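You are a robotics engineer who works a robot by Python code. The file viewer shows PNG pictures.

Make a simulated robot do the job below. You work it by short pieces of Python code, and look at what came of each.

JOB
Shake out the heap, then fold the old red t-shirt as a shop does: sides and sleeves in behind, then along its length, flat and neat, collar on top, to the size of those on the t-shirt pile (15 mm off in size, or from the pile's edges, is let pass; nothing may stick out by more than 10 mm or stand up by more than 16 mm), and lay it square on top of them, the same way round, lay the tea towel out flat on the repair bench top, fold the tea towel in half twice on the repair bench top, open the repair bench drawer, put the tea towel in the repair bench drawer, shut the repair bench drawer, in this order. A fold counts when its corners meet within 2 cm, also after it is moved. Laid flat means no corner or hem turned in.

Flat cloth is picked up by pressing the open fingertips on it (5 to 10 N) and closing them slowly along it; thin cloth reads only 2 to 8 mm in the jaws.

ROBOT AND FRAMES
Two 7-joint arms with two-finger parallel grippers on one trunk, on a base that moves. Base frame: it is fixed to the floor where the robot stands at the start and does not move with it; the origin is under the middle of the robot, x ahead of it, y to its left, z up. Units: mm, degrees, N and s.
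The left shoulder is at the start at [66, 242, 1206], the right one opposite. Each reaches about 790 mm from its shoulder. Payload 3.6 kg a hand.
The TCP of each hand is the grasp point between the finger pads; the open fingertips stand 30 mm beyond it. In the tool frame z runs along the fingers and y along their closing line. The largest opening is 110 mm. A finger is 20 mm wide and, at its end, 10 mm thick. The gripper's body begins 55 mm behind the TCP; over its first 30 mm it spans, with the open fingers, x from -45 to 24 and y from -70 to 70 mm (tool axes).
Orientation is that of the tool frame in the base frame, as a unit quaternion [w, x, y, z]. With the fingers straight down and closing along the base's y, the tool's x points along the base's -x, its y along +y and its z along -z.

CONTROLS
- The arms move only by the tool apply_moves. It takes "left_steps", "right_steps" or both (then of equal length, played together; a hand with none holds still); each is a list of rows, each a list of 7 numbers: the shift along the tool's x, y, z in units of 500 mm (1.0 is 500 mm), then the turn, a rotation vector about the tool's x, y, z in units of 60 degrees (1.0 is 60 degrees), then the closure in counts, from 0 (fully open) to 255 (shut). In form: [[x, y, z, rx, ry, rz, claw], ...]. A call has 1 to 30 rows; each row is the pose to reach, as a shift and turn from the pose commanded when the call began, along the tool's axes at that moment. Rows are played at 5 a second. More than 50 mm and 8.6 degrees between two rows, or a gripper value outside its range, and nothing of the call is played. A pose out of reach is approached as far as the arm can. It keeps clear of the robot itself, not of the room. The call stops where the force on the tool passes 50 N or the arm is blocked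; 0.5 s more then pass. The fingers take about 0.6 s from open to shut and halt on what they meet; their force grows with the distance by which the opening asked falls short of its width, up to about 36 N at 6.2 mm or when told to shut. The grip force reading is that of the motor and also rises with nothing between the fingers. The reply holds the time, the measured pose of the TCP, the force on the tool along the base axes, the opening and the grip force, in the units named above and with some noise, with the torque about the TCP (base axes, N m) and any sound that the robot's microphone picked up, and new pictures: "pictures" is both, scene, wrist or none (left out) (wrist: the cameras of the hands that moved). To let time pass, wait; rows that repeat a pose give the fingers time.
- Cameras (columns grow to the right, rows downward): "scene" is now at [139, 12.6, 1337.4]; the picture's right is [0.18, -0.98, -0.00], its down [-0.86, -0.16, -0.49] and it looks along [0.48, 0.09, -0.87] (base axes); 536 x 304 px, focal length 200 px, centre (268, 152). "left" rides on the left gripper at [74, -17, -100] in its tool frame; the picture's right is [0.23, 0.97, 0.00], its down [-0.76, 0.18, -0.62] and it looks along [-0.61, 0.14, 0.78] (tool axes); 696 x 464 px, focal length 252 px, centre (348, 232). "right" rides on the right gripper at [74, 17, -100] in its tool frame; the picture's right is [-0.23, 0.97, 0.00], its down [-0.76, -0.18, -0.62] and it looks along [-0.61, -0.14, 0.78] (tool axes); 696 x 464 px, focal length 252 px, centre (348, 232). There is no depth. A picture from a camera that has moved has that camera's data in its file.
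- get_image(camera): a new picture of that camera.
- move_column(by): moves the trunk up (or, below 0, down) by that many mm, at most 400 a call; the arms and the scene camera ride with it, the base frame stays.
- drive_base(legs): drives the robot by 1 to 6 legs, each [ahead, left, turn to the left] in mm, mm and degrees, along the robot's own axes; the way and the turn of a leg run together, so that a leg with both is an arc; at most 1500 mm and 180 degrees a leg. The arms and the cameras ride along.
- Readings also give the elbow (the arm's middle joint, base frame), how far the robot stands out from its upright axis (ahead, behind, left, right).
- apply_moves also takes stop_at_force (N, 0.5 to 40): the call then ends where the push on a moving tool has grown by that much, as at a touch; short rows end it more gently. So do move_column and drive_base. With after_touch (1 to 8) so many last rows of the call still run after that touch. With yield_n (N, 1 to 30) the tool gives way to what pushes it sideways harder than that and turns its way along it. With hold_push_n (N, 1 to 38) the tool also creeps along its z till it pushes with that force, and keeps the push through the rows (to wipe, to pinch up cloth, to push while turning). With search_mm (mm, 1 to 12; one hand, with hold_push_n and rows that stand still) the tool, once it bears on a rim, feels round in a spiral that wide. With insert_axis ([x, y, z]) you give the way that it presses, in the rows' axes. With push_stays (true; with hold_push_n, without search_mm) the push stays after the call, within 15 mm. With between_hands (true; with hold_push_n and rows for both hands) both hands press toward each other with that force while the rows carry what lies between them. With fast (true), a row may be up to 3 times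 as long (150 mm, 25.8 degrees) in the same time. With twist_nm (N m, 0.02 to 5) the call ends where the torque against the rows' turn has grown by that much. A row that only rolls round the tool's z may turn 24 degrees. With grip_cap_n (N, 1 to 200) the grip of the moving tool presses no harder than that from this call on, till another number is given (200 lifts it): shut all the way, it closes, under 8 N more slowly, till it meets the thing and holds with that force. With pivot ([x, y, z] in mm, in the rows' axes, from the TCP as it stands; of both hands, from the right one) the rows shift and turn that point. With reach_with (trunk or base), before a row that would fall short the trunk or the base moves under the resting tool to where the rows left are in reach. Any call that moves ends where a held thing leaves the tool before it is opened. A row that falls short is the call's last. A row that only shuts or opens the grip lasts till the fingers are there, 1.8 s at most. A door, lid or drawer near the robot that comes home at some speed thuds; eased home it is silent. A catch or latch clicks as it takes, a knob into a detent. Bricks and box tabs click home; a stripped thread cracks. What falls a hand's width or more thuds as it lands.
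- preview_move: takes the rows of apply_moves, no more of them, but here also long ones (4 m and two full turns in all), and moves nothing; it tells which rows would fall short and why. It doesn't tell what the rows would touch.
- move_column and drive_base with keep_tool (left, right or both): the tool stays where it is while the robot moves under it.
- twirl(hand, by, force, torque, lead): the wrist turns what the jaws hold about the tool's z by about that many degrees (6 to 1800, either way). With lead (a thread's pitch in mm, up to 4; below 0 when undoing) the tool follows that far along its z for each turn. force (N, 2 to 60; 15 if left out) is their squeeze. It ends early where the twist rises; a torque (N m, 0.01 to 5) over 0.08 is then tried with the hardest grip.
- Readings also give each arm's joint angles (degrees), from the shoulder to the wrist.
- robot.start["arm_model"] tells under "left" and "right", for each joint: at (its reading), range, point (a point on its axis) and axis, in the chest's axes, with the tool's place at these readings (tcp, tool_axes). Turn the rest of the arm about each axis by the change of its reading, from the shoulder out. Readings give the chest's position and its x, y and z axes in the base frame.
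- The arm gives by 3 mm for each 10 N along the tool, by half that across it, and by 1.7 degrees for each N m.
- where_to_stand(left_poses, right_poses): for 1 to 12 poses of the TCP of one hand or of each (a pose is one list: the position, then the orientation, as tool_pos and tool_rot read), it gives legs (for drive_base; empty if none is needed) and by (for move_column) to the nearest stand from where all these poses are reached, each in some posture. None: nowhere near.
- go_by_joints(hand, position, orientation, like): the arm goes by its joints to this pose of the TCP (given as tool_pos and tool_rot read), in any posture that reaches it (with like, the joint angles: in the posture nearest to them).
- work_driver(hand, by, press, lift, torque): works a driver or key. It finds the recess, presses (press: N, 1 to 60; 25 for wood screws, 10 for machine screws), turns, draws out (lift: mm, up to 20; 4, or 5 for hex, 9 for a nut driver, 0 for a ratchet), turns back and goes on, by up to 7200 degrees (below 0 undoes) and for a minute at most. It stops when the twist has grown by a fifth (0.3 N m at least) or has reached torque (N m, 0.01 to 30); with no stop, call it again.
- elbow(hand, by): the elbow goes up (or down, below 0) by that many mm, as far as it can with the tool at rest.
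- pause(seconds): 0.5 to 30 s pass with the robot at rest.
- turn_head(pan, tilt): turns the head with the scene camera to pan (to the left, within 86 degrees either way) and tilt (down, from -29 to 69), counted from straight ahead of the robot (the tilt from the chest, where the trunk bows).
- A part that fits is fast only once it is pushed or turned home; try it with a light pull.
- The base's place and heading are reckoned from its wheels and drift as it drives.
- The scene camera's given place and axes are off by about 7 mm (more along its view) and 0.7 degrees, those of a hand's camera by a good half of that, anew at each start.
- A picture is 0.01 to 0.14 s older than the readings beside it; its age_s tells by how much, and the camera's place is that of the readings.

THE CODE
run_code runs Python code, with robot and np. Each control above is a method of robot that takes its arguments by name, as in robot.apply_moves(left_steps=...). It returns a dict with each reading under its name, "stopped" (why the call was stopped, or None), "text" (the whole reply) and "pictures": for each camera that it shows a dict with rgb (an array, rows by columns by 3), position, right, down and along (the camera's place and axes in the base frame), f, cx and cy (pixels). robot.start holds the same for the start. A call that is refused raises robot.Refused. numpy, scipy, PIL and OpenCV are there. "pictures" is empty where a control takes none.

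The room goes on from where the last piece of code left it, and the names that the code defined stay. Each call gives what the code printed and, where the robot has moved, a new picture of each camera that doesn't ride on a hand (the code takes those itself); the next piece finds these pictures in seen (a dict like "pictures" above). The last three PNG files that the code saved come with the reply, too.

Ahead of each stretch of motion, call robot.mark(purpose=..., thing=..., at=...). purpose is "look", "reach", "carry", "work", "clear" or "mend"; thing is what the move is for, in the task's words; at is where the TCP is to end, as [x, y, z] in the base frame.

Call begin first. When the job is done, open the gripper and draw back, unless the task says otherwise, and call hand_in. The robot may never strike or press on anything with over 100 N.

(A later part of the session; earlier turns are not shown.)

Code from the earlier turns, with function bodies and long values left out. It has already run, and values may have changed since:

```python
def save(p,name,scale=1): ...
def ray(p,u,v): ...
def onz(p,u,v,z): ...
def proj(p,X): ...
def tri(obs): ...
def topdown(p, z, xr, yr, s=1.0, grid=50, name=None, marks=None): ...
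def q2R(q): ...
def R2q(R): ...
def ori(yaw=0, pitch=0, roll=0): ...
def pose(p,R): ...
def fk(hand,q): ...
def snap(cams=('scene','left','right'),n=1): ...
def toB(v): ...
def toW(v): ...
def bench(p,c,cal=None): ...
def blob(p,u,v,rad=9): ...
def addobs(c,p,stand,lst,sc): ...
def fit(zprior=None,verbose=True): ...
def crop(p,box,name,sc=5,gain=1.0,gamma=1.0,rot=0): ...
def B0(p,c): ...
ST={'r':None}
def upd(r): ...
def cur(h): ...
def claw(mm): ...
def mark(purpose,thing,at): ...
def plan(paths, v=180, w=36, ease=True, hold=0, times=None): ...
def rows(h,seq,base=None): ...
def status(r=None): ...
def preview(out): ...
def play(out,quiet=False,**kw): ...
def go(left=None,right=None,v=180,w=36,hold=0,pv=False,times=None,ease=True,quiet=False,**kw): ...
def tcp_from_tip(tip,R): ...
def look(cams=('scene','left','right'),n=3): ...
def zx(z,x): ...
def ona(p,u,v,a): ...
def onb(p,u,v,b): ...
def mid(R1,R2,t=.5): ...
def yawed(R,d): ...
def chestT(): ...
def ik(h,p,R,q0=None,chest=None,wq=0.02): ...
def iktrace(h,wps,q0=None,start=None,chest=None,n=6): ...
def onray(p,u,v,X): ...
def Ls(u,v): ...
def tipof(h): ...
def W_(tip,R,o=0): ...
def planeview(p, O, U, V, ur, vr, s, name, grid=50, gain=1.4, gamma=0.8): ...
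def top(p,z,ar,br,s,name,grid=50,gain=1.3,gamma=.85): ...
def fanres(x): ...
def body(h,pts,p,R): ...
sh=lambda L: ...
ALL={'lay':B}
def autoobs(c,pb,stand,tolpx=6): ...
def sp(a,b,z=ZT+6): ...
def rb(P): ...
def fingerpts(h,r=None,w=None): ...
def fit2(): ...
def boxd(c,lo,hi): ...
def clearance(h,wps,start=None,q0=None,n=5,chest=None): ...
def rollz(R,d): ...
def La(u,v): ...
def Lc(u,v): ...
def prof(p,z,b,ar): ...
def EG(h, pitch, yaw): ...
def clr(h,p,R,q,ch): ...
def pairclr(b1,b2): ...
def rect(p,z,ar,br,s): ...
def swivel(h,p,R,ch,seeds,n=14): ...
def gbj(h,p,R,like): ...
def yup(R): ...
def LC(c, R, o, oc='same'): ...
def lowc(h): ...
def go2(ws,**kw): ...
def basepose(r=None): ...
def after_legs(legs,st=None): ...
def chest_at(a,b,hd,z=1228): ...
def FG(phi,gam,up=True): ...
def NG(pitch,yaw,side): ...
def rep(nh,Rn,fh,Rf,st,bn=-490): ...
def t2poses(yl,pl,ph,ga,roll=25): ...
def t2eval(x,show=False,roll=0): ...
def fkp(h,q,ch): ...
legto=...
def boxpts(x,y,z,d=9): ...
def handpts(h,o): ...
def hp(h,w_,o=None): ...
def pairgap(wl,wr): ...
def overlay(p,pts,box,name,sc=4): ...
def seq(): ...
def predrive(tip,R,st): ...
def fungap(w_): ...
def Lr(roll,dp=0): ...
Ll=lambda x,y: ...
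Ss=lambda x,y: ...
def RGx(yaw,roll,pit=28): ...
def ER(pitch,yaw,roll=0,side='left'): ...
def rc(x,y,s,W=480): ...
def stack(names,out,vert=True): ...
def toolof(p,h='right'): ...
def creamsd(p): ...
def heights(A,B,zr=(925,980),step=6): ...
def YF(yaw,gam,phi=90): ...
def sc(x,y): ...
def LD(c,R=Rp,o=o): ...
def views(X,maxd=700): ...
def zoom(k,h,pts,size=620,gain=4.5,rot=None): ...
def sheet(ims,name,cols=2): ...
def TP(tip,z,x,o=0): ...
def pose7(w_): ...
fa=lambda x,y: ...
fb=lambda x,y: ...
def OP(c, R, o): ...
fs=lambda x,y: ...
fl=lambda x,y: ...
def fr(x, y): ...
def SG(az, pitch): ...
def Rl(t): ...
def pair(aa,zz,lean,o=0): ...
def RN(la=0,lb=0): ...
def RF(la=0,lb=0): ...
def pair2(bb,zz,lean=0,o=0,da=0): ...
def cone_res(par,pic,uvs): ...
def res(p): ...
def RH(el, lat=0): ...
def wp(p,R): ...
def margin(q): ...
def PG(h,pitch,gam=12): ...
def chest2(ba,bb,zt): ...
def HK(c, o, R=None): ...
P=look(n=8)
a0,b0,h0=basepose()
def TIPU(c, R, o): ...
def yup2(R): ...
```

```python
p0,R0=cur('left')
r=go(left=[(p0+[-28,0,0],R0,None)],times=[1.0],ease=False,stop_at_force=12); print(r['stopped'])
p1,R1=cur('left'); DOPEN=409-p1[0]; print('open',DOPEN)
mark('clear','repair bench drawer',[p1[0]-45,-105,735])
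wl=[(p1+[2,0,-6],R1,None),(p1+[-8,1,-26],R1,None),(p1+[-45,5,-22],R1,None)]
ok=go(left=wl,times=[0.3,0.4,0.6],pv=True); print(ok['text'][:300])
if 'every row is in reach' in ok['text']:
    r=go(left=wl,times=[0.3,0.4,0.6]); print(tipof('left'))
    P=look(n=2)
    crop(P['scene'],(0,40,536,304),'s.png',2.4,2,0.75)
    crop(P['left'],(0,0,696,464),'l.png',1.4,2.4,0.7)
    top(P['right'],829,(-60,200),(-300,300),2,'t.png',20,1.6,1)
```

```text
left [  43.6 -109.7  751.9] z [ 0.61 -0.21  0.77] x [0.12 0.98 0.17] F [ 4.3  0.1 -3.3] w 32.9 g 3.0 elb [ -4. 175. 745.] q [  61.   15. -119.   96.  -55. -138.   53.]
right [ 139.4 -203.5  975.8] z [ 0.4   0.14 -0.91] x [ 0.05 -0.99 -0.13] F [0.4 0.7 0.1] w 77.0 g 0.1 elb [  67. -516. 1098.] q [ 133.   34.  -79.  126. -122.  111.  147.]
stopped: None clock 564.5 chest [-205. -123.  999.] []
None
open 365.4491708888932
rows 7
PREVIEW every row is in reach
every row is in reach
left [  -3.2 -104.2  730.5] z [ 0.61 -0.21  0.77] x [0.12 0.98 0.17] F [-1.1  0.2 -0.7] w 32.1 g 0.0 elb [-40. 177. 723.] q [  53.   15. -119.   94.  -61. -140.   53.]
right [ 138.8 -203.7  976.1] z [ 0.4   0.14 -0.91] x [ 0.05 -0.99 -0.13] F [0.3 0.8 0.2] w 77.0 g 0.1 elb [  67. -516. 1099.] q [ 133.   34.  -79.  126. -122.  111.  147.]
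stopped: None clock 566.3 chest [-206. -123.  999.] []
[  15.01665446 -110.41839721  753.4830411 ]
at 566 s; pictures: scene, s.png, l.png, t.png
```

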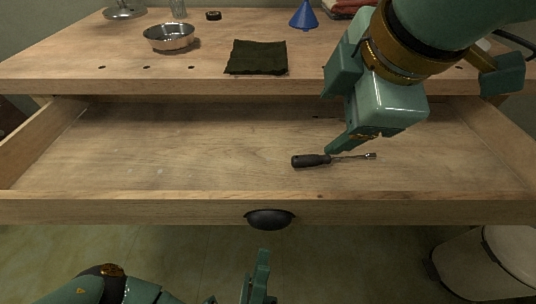

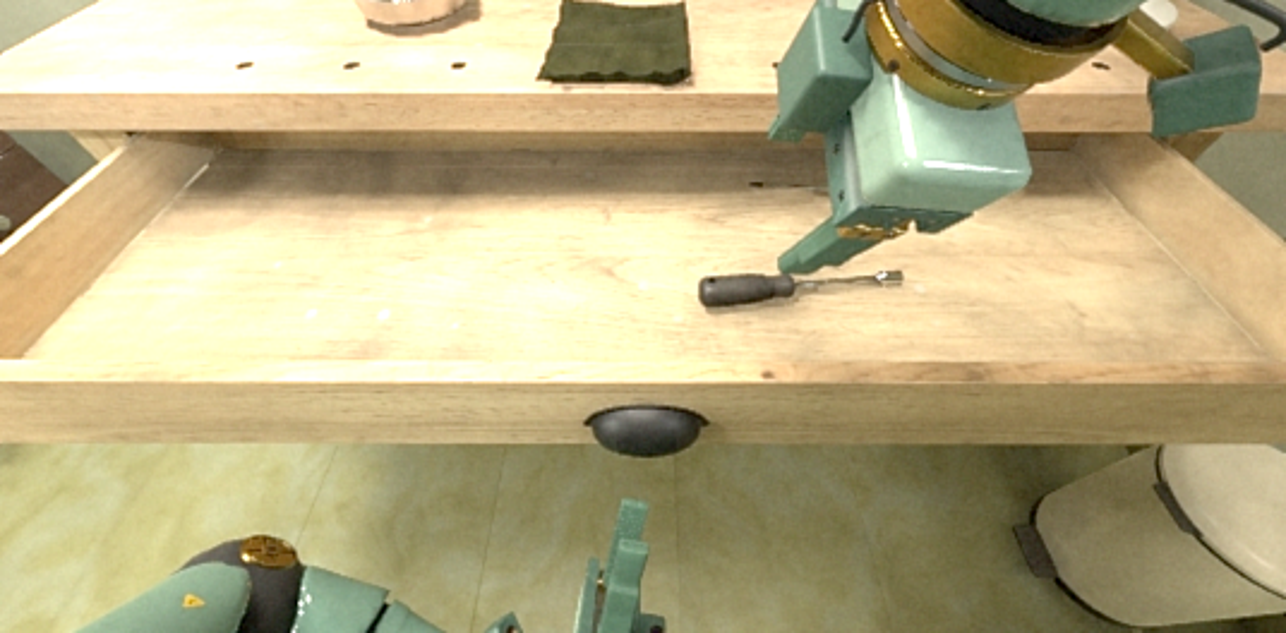

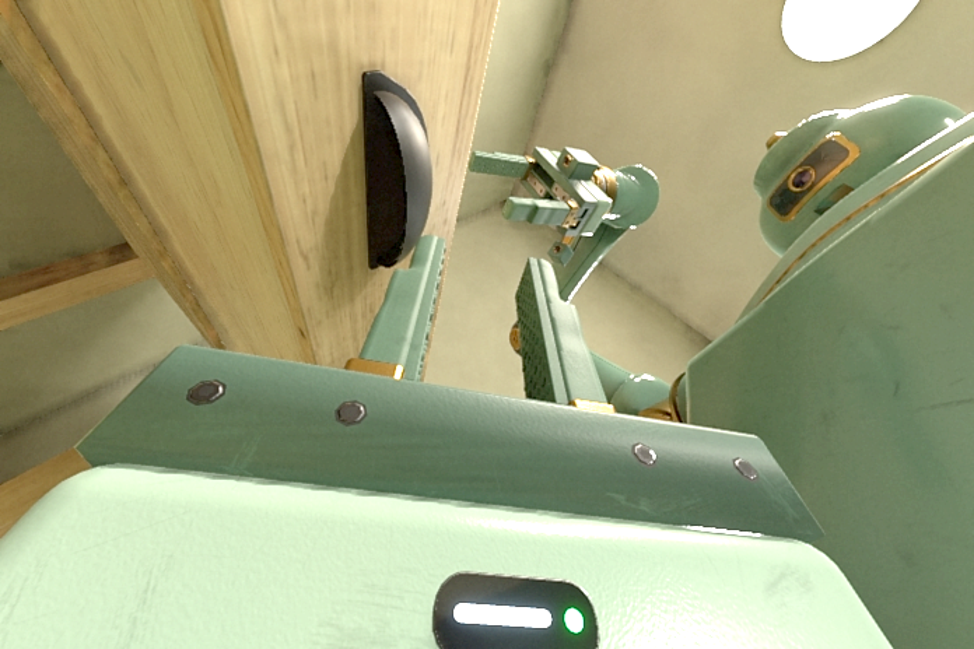

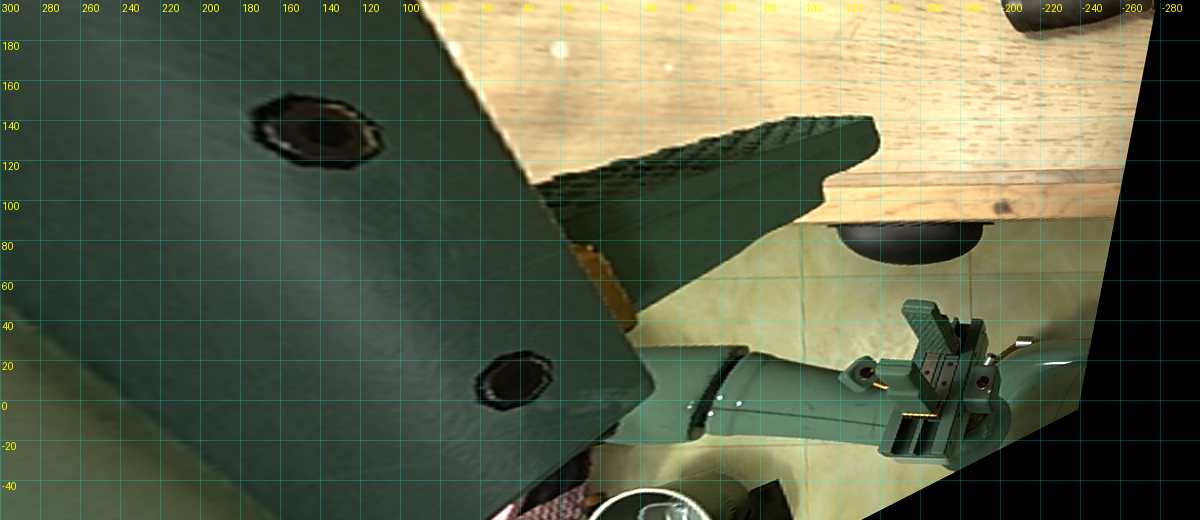

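```python
mark('reach','tea towel',[390,-80,920])
r=upd(robot.move_column(by=115,keep_tool='right')); status(); print(tipof('left'),tipof('right'))
P=look(('scene',),n=4)
top(P['scene'],886,(380,640),(-200,60),4,'s.png',20,3.2,0.8)
def dbox(h,wps,n=6,front=90):
    p0,R0=cur(h); q=None
    for w_ in wps:
        m=1e9
        for t in np.linspace(0,1,n+1)[1:]:
            p=p0+(np.array(w_[0])-p0)*t;R=mid(R0,w_[1],t); q,e,pts=ik(h,p,R,q); bd=body(h,pts,p,R)
            m=min(m,min(min(boxd(c,[front,-700,705],[front+27,480,828]),boxd(c,[front-30,-165,752],[front,-65,790]))-r_ for c,r_ in bd))
        print(h,np.round(w_[0]),q.round(),round(e,1),'elb',pts[3].round(),'drawer front',round(m)); p0,R0=np.array(w_[0],float),w_[1]
wl=[W_((60,-50,975),PG('left',-38,14),40),W_((230,-25,975),PG('left',5,12),55),W_((350,-22,935),PG('left',40,9),72),TIPU((432,-28,918),PG('left',52,8),76)]
Rc=cur('right')[1]; Rt=PG('right',52,8)
wr=[W_((190,-195,950),mid(Rc,Rt,.2),76),W_((260,-180,945),mid(Rc,Rt,.5),76),W_((350,-150,925),mid(Rc,Rt,.85),76),TIPU((434,-130,922),Rt,76)]
ok=go(left=wl,right=wr,v=200,w=40,pv=True); print(ok['text'][:600]); dbox('left',wl); dbox('right',wr); print([pairgap(a_,b_) for a_,b_ in zip(wl,wr)])
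```

```text
left [  -3.5 -104.5  844.9] z [ 0.61 -0.21  0.77] x [0.12 0.98 0.16] F [-1.3  0.2 -0.9] w 32.1 g 0.1 elb [-174.  195.  813.] q [  25.   19.  -84.   90.  -99. -104.   51.]
right [ 139.  -203.9  975.3] z [ 0.4   0.14 -0.91] x [ 0.05 -0.99 -0.13] F [0.6 0.6 0.1] w 77.0 g 0.1 elb [  34. -519. 1151.] q [ 112.   35.  -92.  125. -135.   96.  152.]
stopped: None clock 568.8 chest [-256. -123. 1114.] []
[  14.78436679 -110.72788364  867.88507806] [ 150.94929466 -199.59482902  948.12910976]
rows 16
PREVIEW every row is in reach
every row is in reach
left [ 37. -43. 957.] [ 31.  38. -82. 127. -82. -82.  27.] 0.0 elb [-153.  289.  861.] drawer front 32
left [201. -19. 978.] [ 49.  36. -58. 132.   2. -81.  -1.] 0.0 elb [-70. 282. 903.] drawer front 47
left [327. -17. 954.] [ 69.  23. -51.  98.  54. -93. -14.] 0.0 elb [ 18. 222. 963.] drawer front 86
left [384. -24. 918.] [ 76.  14. -51.  71.  61. -89. -25.] 0.0 elb [ 45. 172. 990.] drawer front 99
right [ 177. -199.  977.] [ 111.   33.  -93.  118. -137.   93.  149.] 0.0 elb [  39. -511. 1150.] drawer front 122
right [ 245. -184.  970.] [ 109.   28.  -94.  104. -139.   87.  144.] 0.0 elb [  52. -484. 1140.] drawer front 140
right [ 333. -154.  949.] [ 104.   17.  -94.   81. -140.   77.  138.] 0.0 elb [  71. -427. 1116.] drawer front 152
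right [ 386. -134.  922.] [ 100.    8.  -92.   61. -139.   68.  132.] 0.0 elb [  77. -375. 1091.] drawer front 174
[110.9, 97.0, 64.2, 36.8]
at 569 s; pictures: scene, s.png
```

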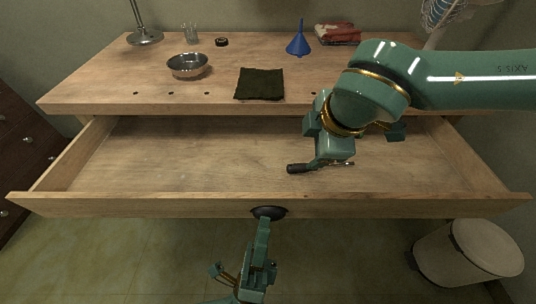

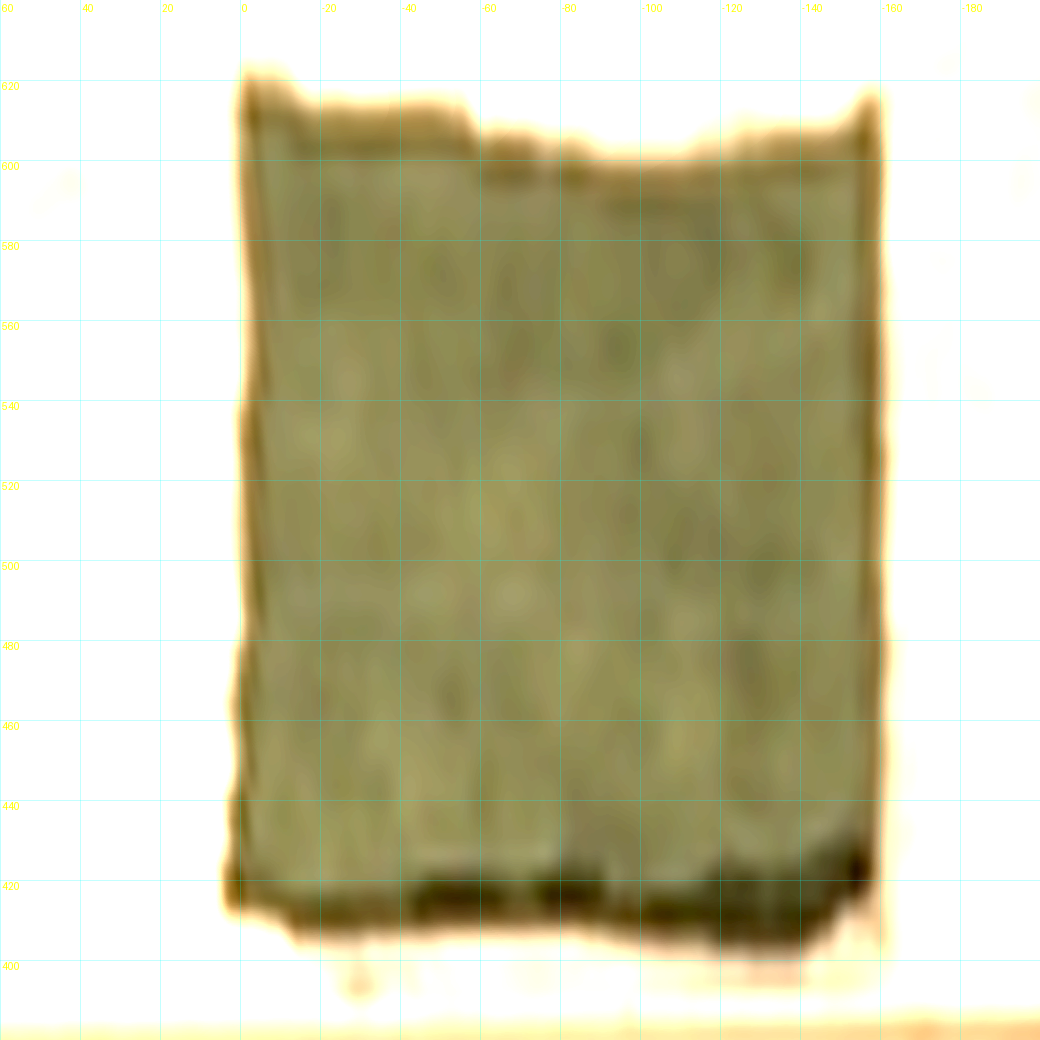

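```python
wl[0]=W_((45,-50,985),PG('left',-40,14),40); wl[1]=W_((225,-25,990),PG('left',5,12),55)
ok=go(left=wl,right=wr,v=190,w=38,pv=True); print(ok['text'][:300])
if 'every row is in reach' in ok['text']:
    r=go(left=wl,right=wr,v=190,w=38)
    P=look(n=6); ALL['e0']=P
    crop(P['left'],(150,40,600,300),'l.png',2.6,3.2,0.75)
    top(P['left'],884,(380,470),(-70,30),10,'b.png',10,4,0.7)
    top(P['right'],888,(380,470),(-180,-80),10,'r.png',10,4,0.7)
    print(P['left']['position'].round(),P['right']['position'].round())
```

```text
rows 17
PREVIEW every row is in reach
every row is in reach
left [384.2 -24.2 920.5] z [ 0.61 -0.14 -0.78] x [ 0.09  0.99 -0.11] F [-0.4  0.8  0.2] w 75.0 g 0.1 elb [ 43. 162. 981.] q [ 74.  12. -46.  71.  59. -92. -27.]
right [ 385.3 -134.2  922.1] z [ 0.61  0.14 -0.78] x [ 0.09 -0.99 -0.11] F [1.  0.6 0.5] w 77.0 g 0.1 elb [  77. -376. 1088.] q [  99.    8.  -91.   61. -141.   70.  131.]
stopped: None clock 572.6 chest [-256. -123. 1114.] []
[319.  61. 980.] [ 316. -222.  979.]
at 573 s; pictures: scene, l.png, b.png, r.png
```

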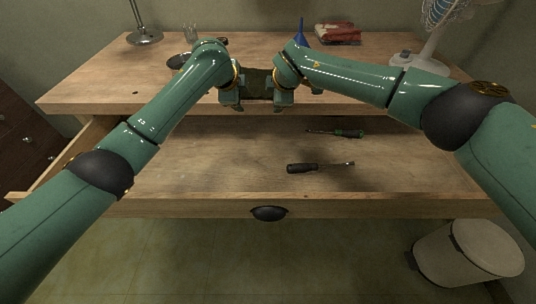

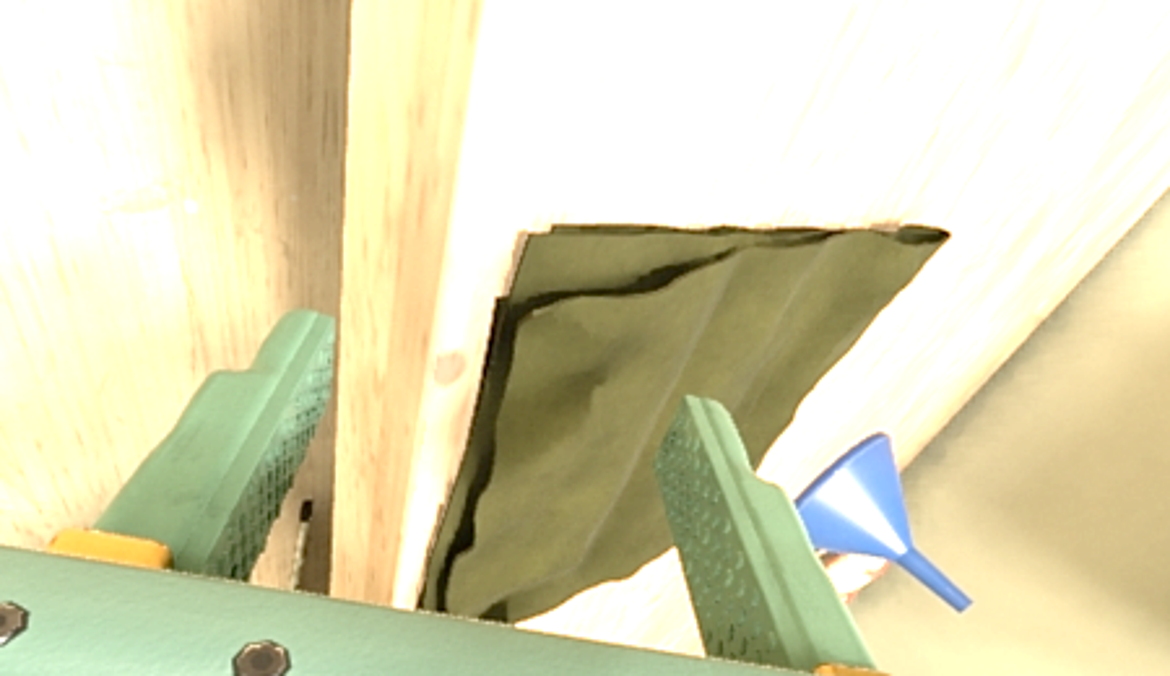

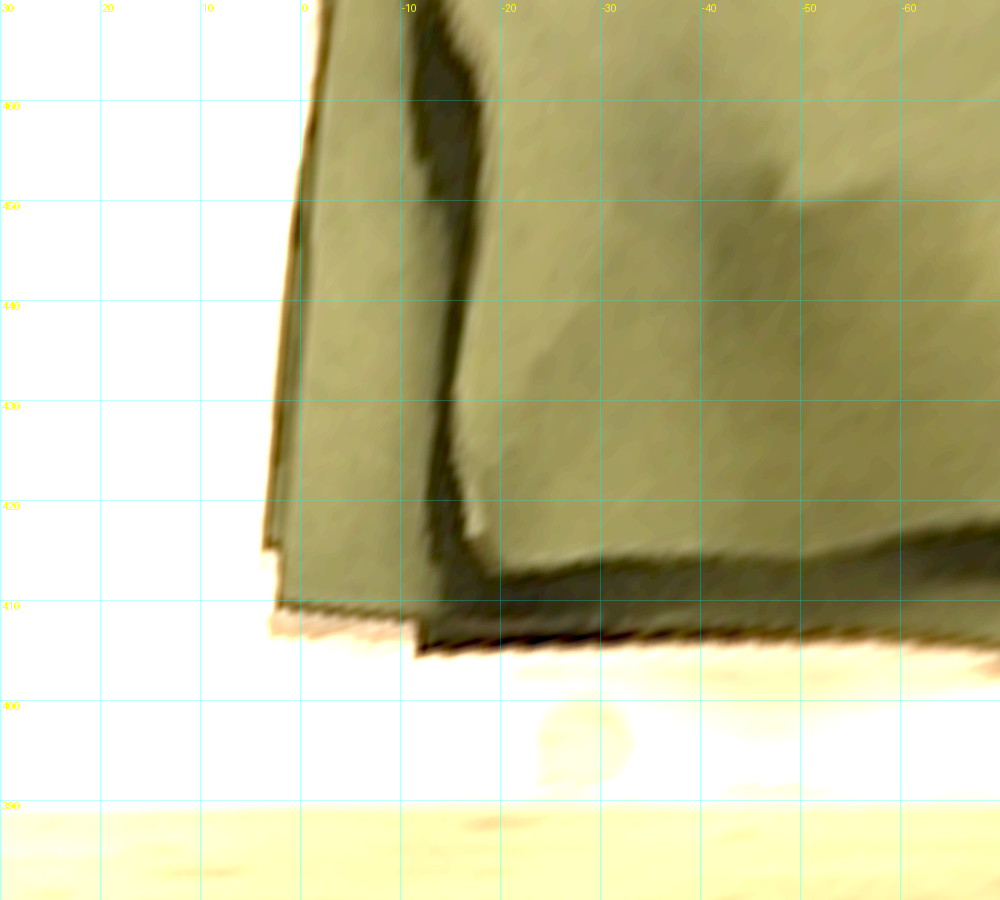

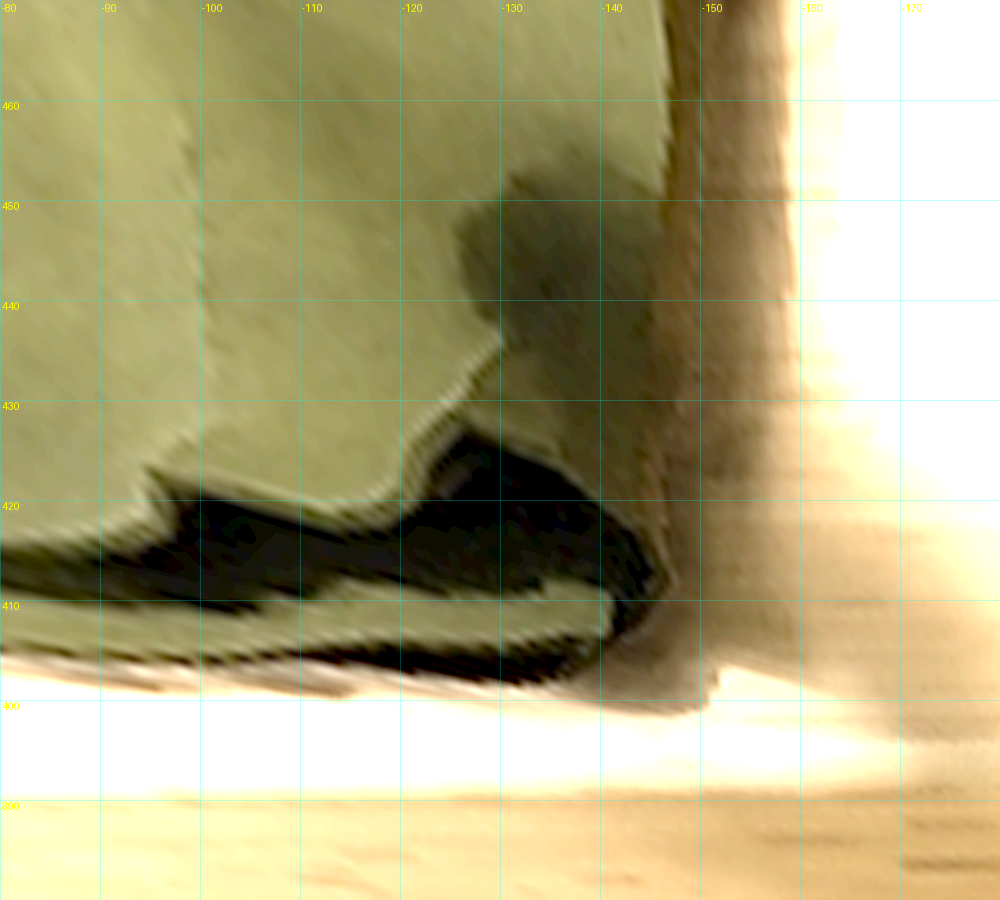

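```python
B=P['left']
print([onz(B,150+345/2.6,40+150/2.6,z).round(1) for z in (835,837,840)],[onz(B,150+463/2.6,40+150/2.6,z).round(1) for z in (879,881)])
RLp=PG('left',52,8); RRp=PG('right',52,8)
def upper(h):
    p,R=cur(h); return p+30*R.apply([0,0,1])+ST['r'][h+'_gripper_width']/2*yup2(R)
def lower(h):
    p,R=cur(h); return p+30*R.apply([0,0,1])-ST['r'][h+'_gripper_width']/2*yup2(R)
r=go(left=[TIPU((433,-28,888.5),RLp,76)],right=[TIPU((432,-130,892.5),RRp,76)],times=[0.8],quiet=True)
print(upper('left'),upper('right'),r['left_force'],r['right_force'])
r=play({h:[(cur(h)[0],cur(h)[1],claw(76))]*6 for h in ('left','right')},hold_push_n=3)
print(upper('left'),upper('right'),lower('left'),lower('right'))
P=look(('left','right'),n=3)
crop(P['left'],(200,40,560,280),'l.png',3,3.2,0.75); crop(P['right'],(140,40,500,280),'r.png',3,3.2,0.75)
```

```text
[array([393. ,  -1.4, 835. ]), array([392. ,  -0.6, 837. ]), array([390.5,   0.7, 840. ])] [array([393.2,  17. , 879. ]), array([391.8,  17.8, 881. ])]
[431.98133805 -27.39744912 887.36734598] [ 432.69747292 -129.36686789  893.33542171] [-0.7, 0.7, 0.1] [0.7, 1.1, 0.5]
left [385.8 -23.8 886.4] z [ 0.61 -0.13 -0.78] x [ 0.08  0.99 -0.11] F [-0.9  0.9  0.6] w 75.2 g 0.0 elb [ 37. 160. 968.] q [ 72.  11. -47.  69.  55. -86. -29.]
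right [ 387.2 -132.9  889.5] z [ 0.61  0.14 -0.78] x [ 0.08 -0.99 -0.11] F [-0.   0.5  3. ] w 77.1 g 0.5 elb [  75. -371. 1072.] q [  96.    7.  -93.   59. -141.   65.  134.]
stopped: None clock 575.6 chest [-257. -123. 1114.] []
[433.74546688 -27.61895445 886.22907503] [ 435.84125043 -128.77912271  890.09552583] [374.58369393 -27.91163286 839.80883203] [ 375.34541411 -128.60047433  842.29770294]
at 576 s; pictures: scene, l.png, r.png
```

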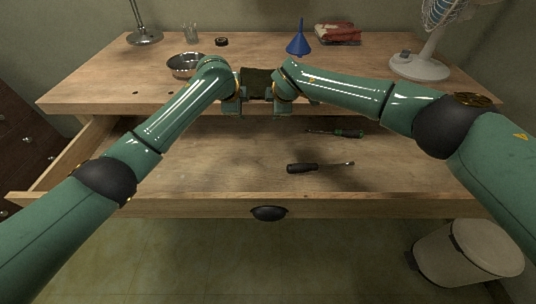

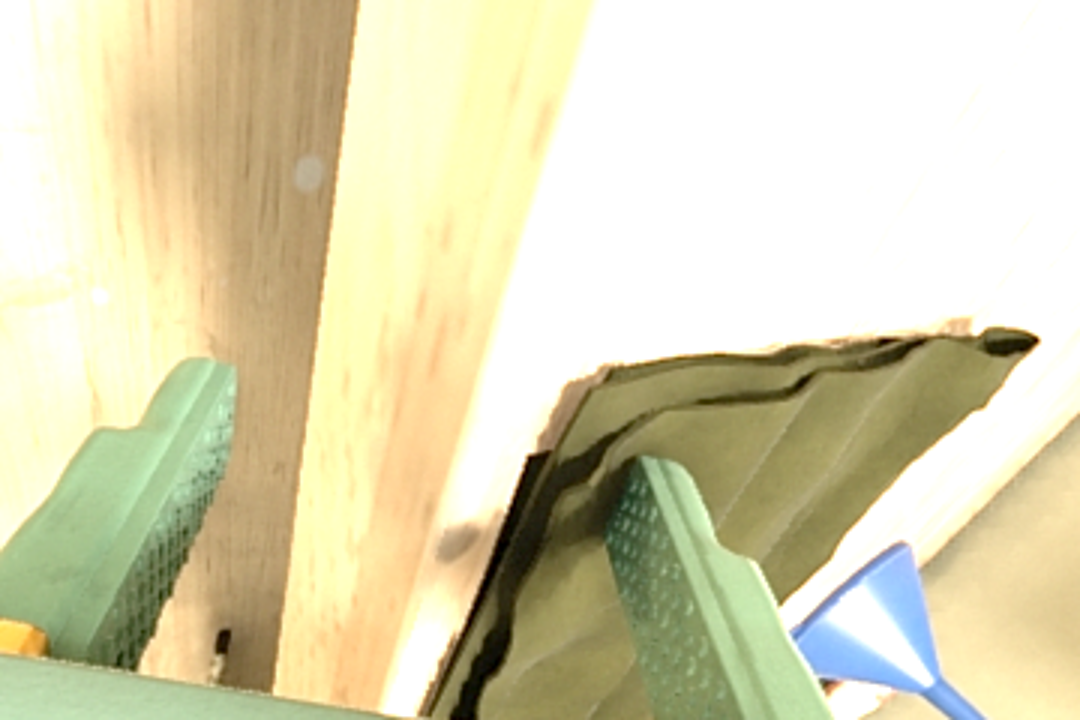

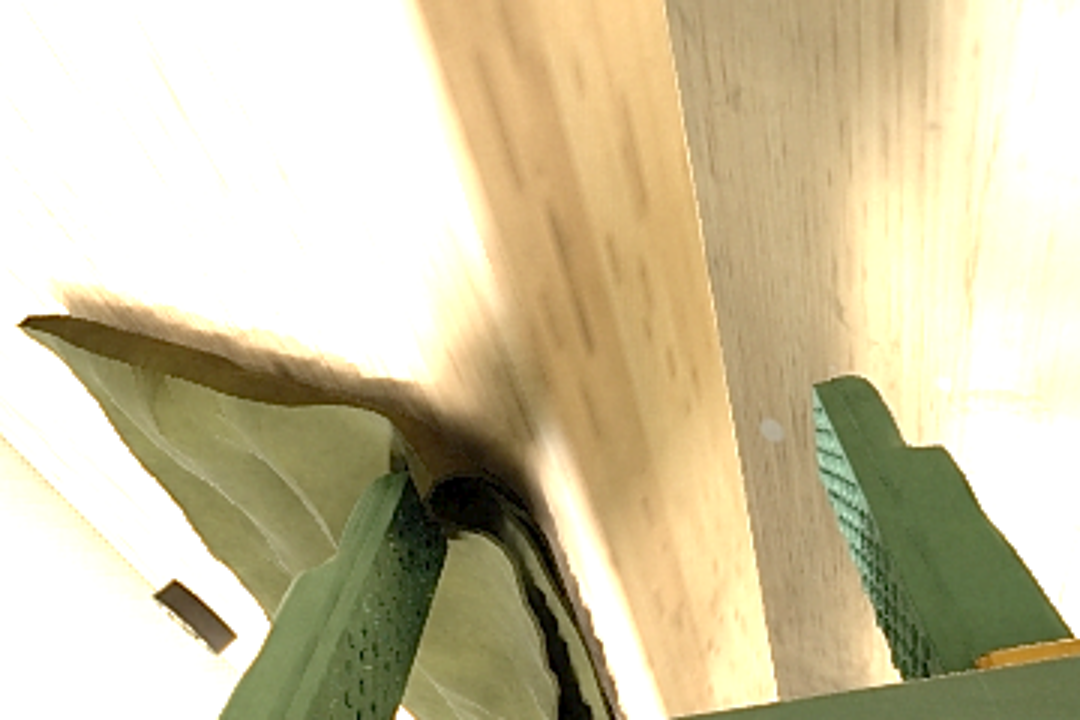

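```python
pl,Rl_=cur('left'); pr,Rr_=cur('right')
r=go(left=[(pl+[0,0,-1.4],Rl_,None)],times=[0.2],ease=False,hold=1,quiet=True); print(r['left_force'],upper('left'))
pl,Rl_=cur('left')
mark('work','tea towel',[342,-78,888])
r=go(left=[(pl+[-43,0,0],Rl_,None)],right=[(pr+[-43,0,0],Rr_,None)],times=[1.4])
print(upper('left'),upper('right'))
P=look(('left','right'),n=4)
crop(P['left'],(200,40,560,280),'l.png',3,3.2,0.75); crop(P['right'],(140,40,500,280),'r.png',3,3.2,0.75)
top(P['left'],884,(340,430),(-70,30),9,'b.png',10,4,0.7)
```

```text
[-1.1, 0.6, 1.7] [433.91624991 -27.86299923 885.69280804]
left [342.6 -23.9 885. ] z [ 0.61 -0.13 -0.78] x [ 0.08  0.99 -0.11] F [-0.7  1.   0.7] w 75.2 g 0.6 elb [ 19. 183. 944.] q [ 66.  16. -47.  84.  56. -94. -20.]
right [ 344.6 -133.4  888.9] z [ 0.62  0.14 -0.78] x [ 0.08 -0.99 -0.11] F [0.5 1.  1.9] w 77.1 g 0.6 elb [  73. -402. 1076.] q [  97.   12.  -95.   75. -148.   71.  142.]
stopped: None clock 577.8 chest [-256. -123. 1114.] []
[390.55317419 -27.80246418 884.89280804] [ 393.31139577 -129.41838162  889.57386956]
at 578 s; pictures: scene, l.png, r.png, b.png
```

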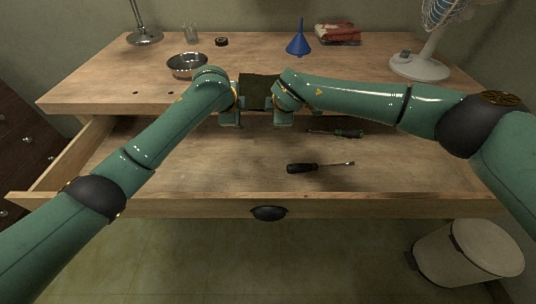

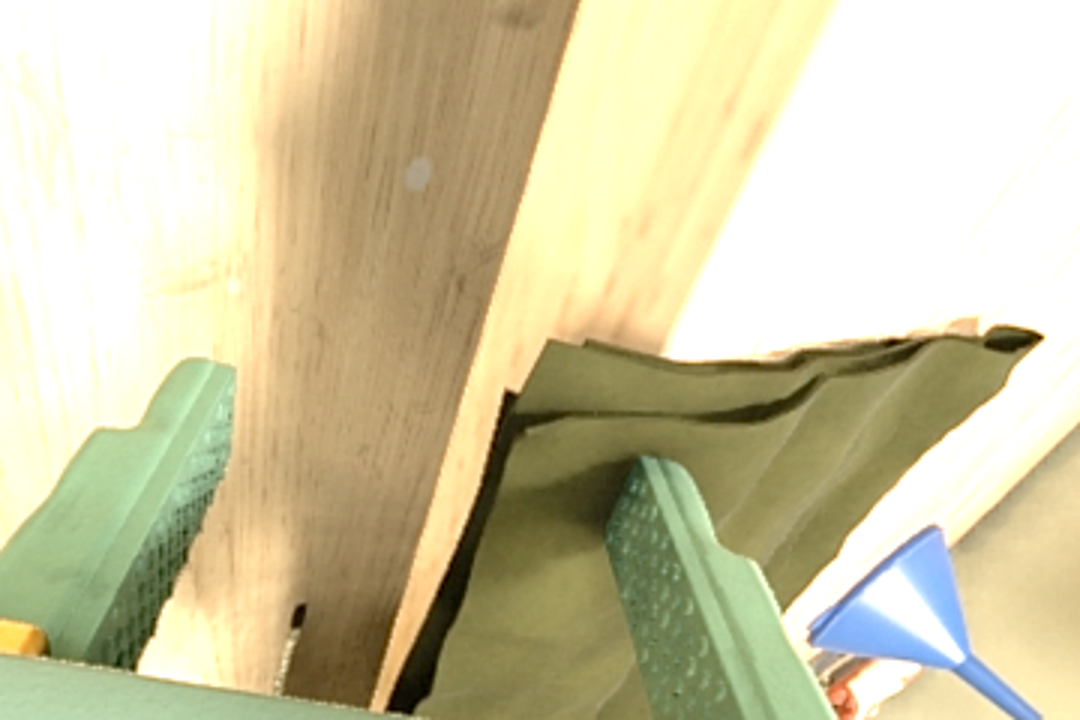

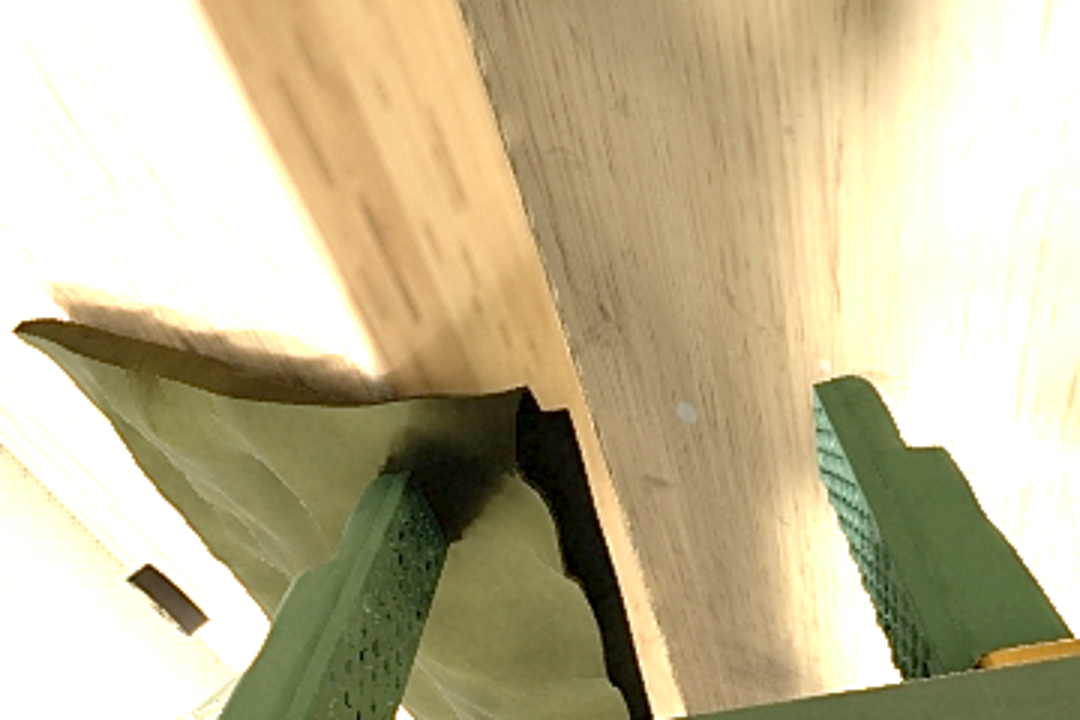

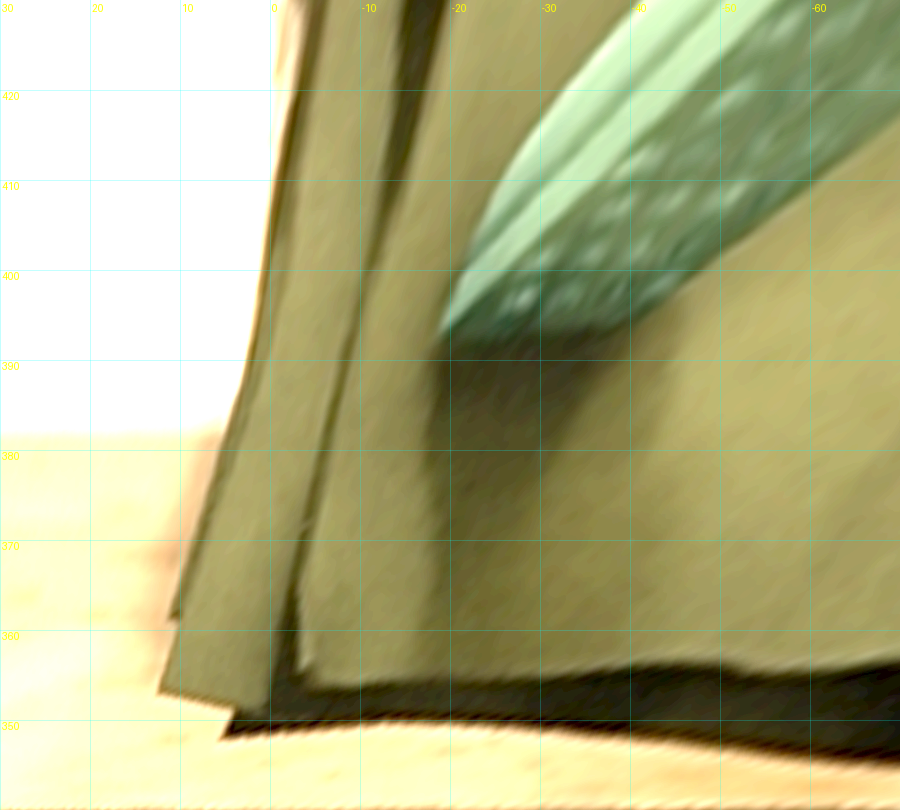

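```python
ul=upper('left')+[-2.5,0,0]; ur=upper('right')+[-2.5,0,0]
seq={}
for h,u,R in (('left',ul,cur('left')[1]),('right',ur,cur('right')[1])):
    s_=[]
    for o_arm,o_cmd in ((66,70),(54,58),(42,46),(30,34),(19,23),(10,13),(5,0),(4,0),(4,0)):
        s_.append((TIPU(u,R,o_arm)[0],R,claw(o_cmd) if o_cmd else 255))
    seq[h]=s_
mark('reach','tea towel',[368,-78,907])
r=play(seq)
print(tipof('left'),tipof('right'))
P=look(('left','right'),n=4); ALL['e1']=P
crop(P['left'],(230,60,500,260),'l.png',4,3.2,0.75); crop(P['right'],(200,60,470,260),'r.png',4,3.2,0.75)
```

```text
left [368.3 -23.9 906.8] z [ 0.61 -0.13 -0.78] x [ 0.08  0.99 -0.11] F [-0.7  0.8  0.1] w 0.0 g 26.6 elb [ 33. 170. 965.] q [ 71.  13. -46.  77.  58. -93. -24.]
right [ 370.4 -132.9  910.9] z [ 0.61  0.14 -0.78] x [ 0.08 -0.99 -0.11] F [-0.5  0.8 -0.1] w 1.8 g 35.7 elb [  75. -385. 1085.] q [  98.   10.  -93.   66. -142.   70.  135.]
stopped: None clock 579.9 chest [-256. -123. 1114.] []
[386.69932144 -27.8866582  883.41895353] [ 388.5916601  -128.7162317   887.39393843]
at 580 s; pictures: scene, l.png, r.png
```

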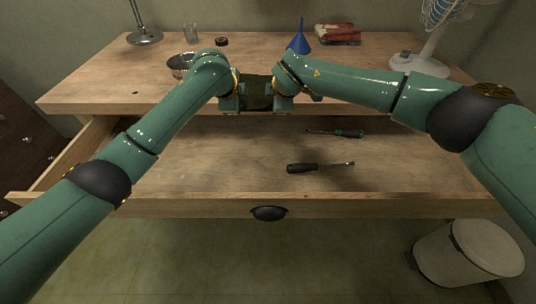

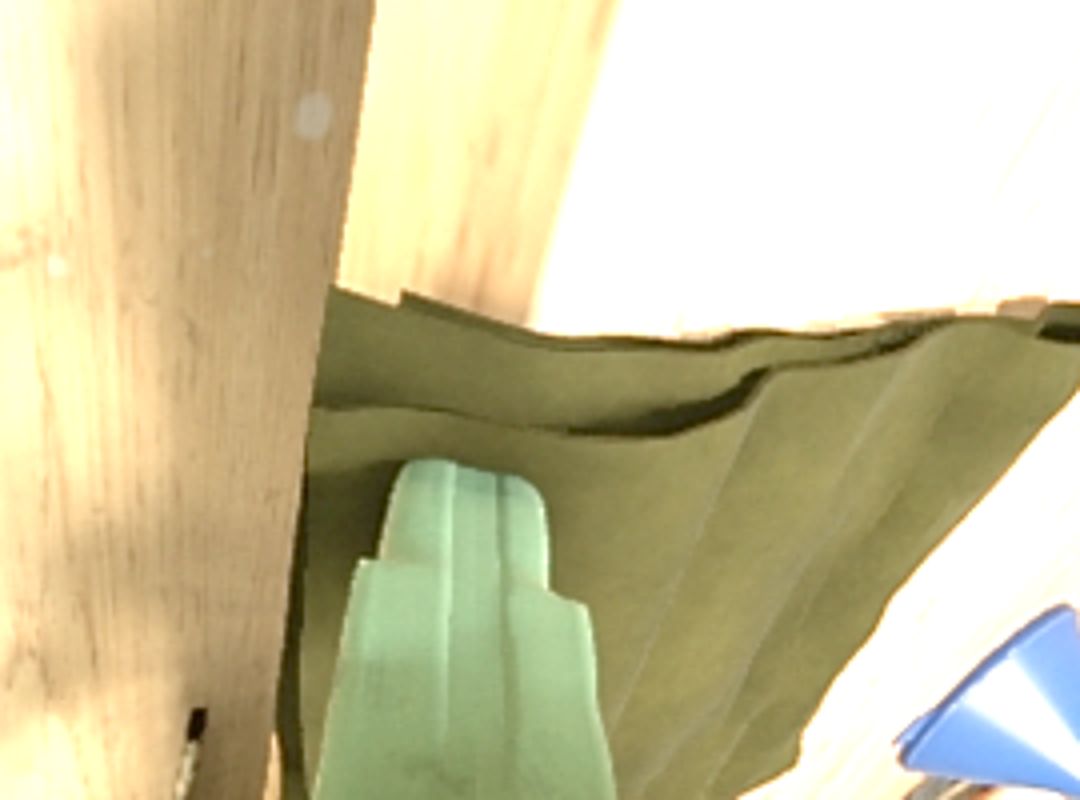

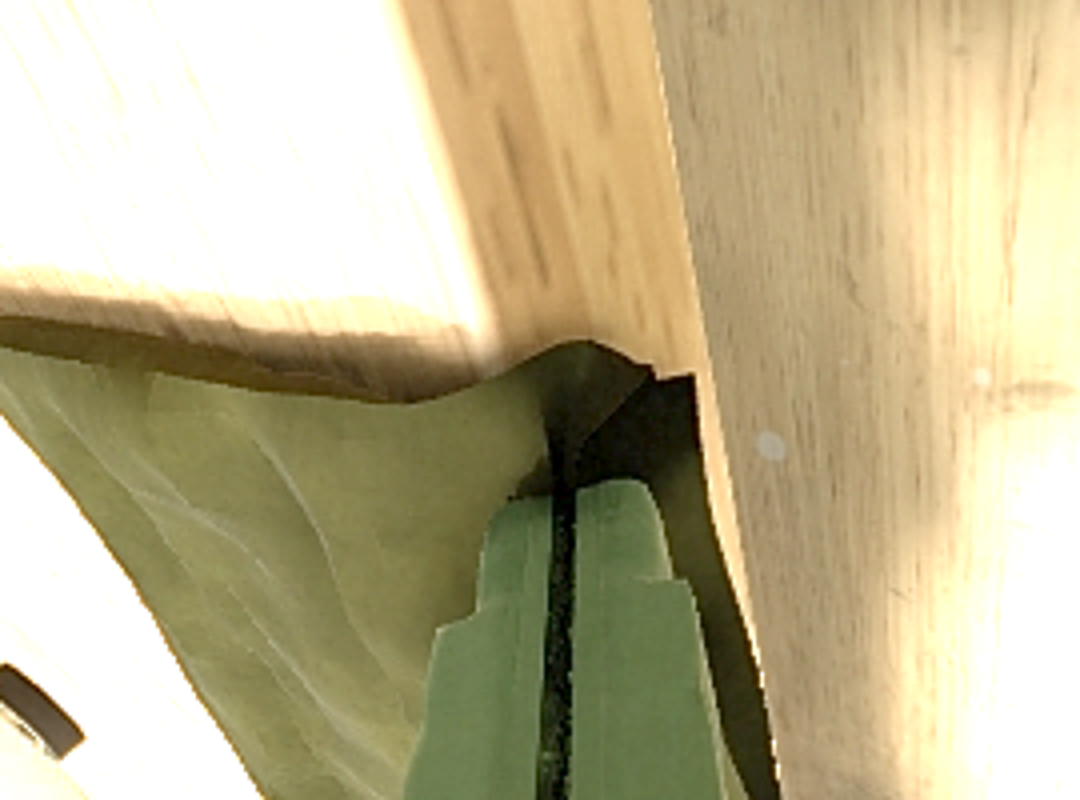

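```python
mark('mend','tea towel',[350,-78,925])
pl,Rl_=cur('left'); pr,Rr_=cur('right'); zl=Rl_.apply([0,0,1]); zr=Rr_.apply([0,0,1])
wl=[(pl-3*zl,Rl_,0),(pl-22*zl,Rl_,10),(pl-30*zl,Rl_,30)]
wr=[(pr-1*zr,Rr_,12),(pr-22*zr,Rr_,14),(pr-30*zr,Rr_,30)]
r=go(left=wl,right=wr,times=[0.6,0.6,0.4],ease=False)
P=look(('left','right'),n=5); ALL['e2']=P
crop(P['left'],(230,60,500,260),'l.png',4,3.2,0.75); crop(P['right'],(200,60,470,260),'r.png',4,3.2,0.75)
```

```text
left [350.3 -19.6 930. ] z [ 0.61 -0.13 -0.78] x [ 0.08  0.99 -0.11] F [-0.6  0.7 -0.1] w 30.0 g 0.0 elb [ 32. 181. 966.] q [  71.   15.  -45.   84.   61. -100.  -19.]
right [ 353.5 -137.6  934.7] z [ 0.61  0.14 -0.78] x [ 0.08 -0.99 -0.11] F [0.6 0.7 0.3] w 30.0 g 0.0 elb [  75. -403. 1101.] q [ 101.   13.  -93.   74. -144.   74.  138.]
stopped: None clock 582.1 chest [-256. -123. 1114.] []
at 582 s; pictures: scene, l.png, r.png
```

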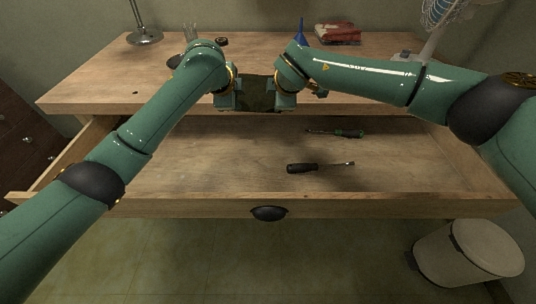

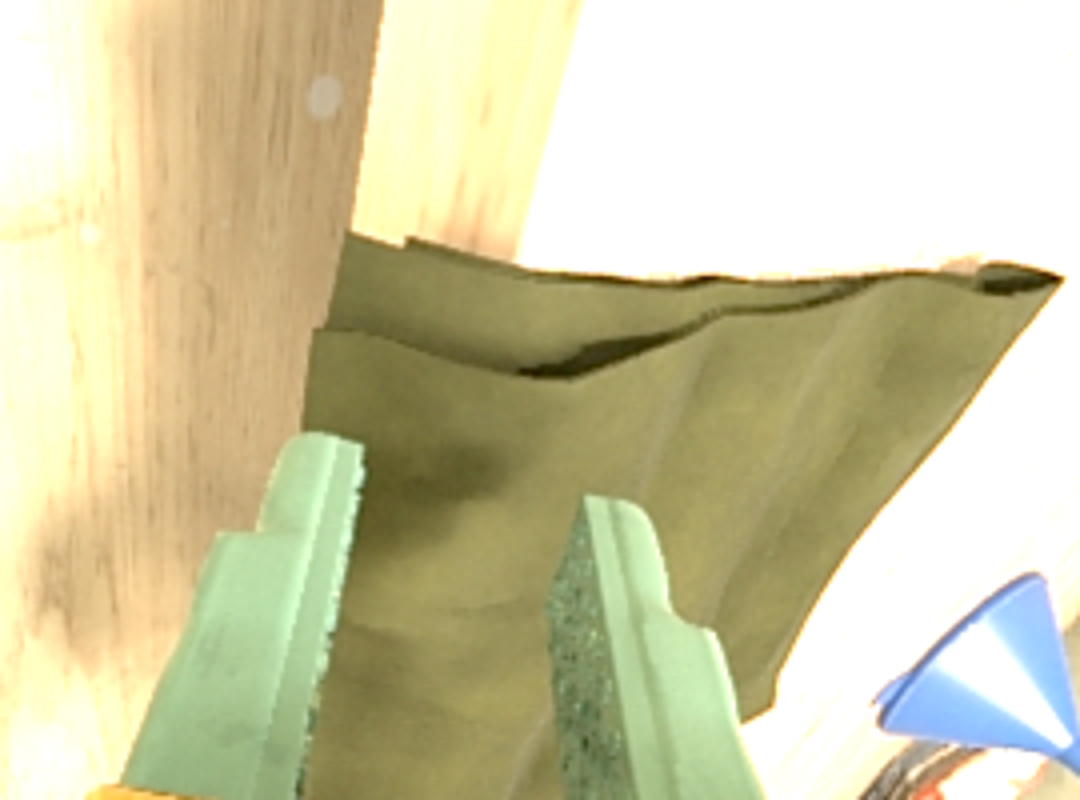

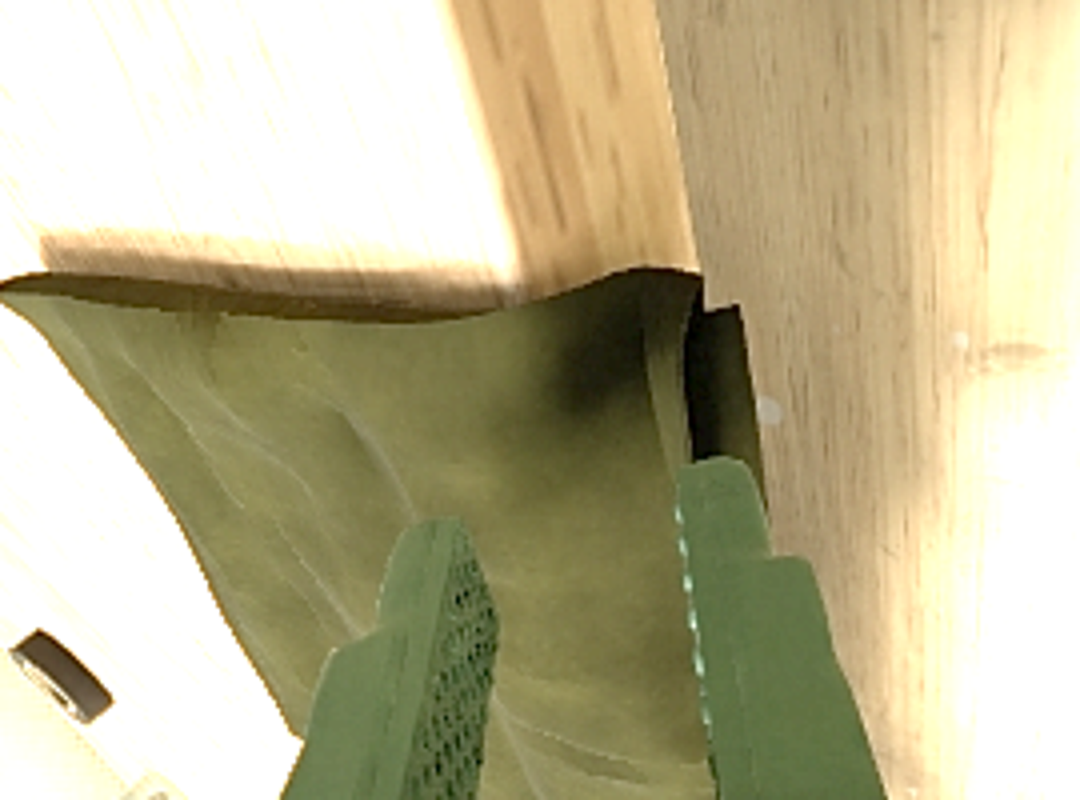

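```python
B=P['left']; C=P['right']
for nm,(x,y),b_ in (('Lleft',(347,232),3),('Lright',(406,237),4),('edge1',(530,268),2),('Tleft',(315,328),-11)):
    print(nm,[onb(B,230+x/4,60+y/4,b_+d).round(1) for d in (-2,2)])
for nm,(x,y),b_ in (('Tfold',(700,275),-150),('Lfold',(740,305),-145),('foldedge',(520,305),-150)):
    print(nm,[onb(C,200+x/4,60+y/4,b_+d).round(1) for d in (-3,3)])
planeview(B,[0,3,0],[-1,0,0],[0,0,1],(-470,-330),(820,920),7,'a.png',10,3.2,0.75)
crop(look(('scene',),n=6)['scene'],(215,60,300,130),'s.png',12,3,0.8)
```

```text
Lleft [array([369.5,   1. , 867. ]), array([364.1,   5. , 874.7])]
Lright [array([376.8,   2. , 871.5]), array([370.8,   6. , 879. ])]
edge1 [array([395.2,   0. , 879.6]), array([388.3,   4. , 886.5])]
Tleft [array([365.3, -13. , 868.2]), array([361.1,  -9. , 874.5])]
Tfold [array([ 374.9, -153. ,  867.4]), array([ 382.5, -147. ,  857. ])]
Lfold [array([ 369. , -148. ,  866.2]), array([ 375.7, -142. ,  856.4])]
foldedge [array([ 400.9, -153. ,  881.7]), array([ 410.7, -147. ,  872.6])]
at 582 s; pictures: a.png, s.png
```

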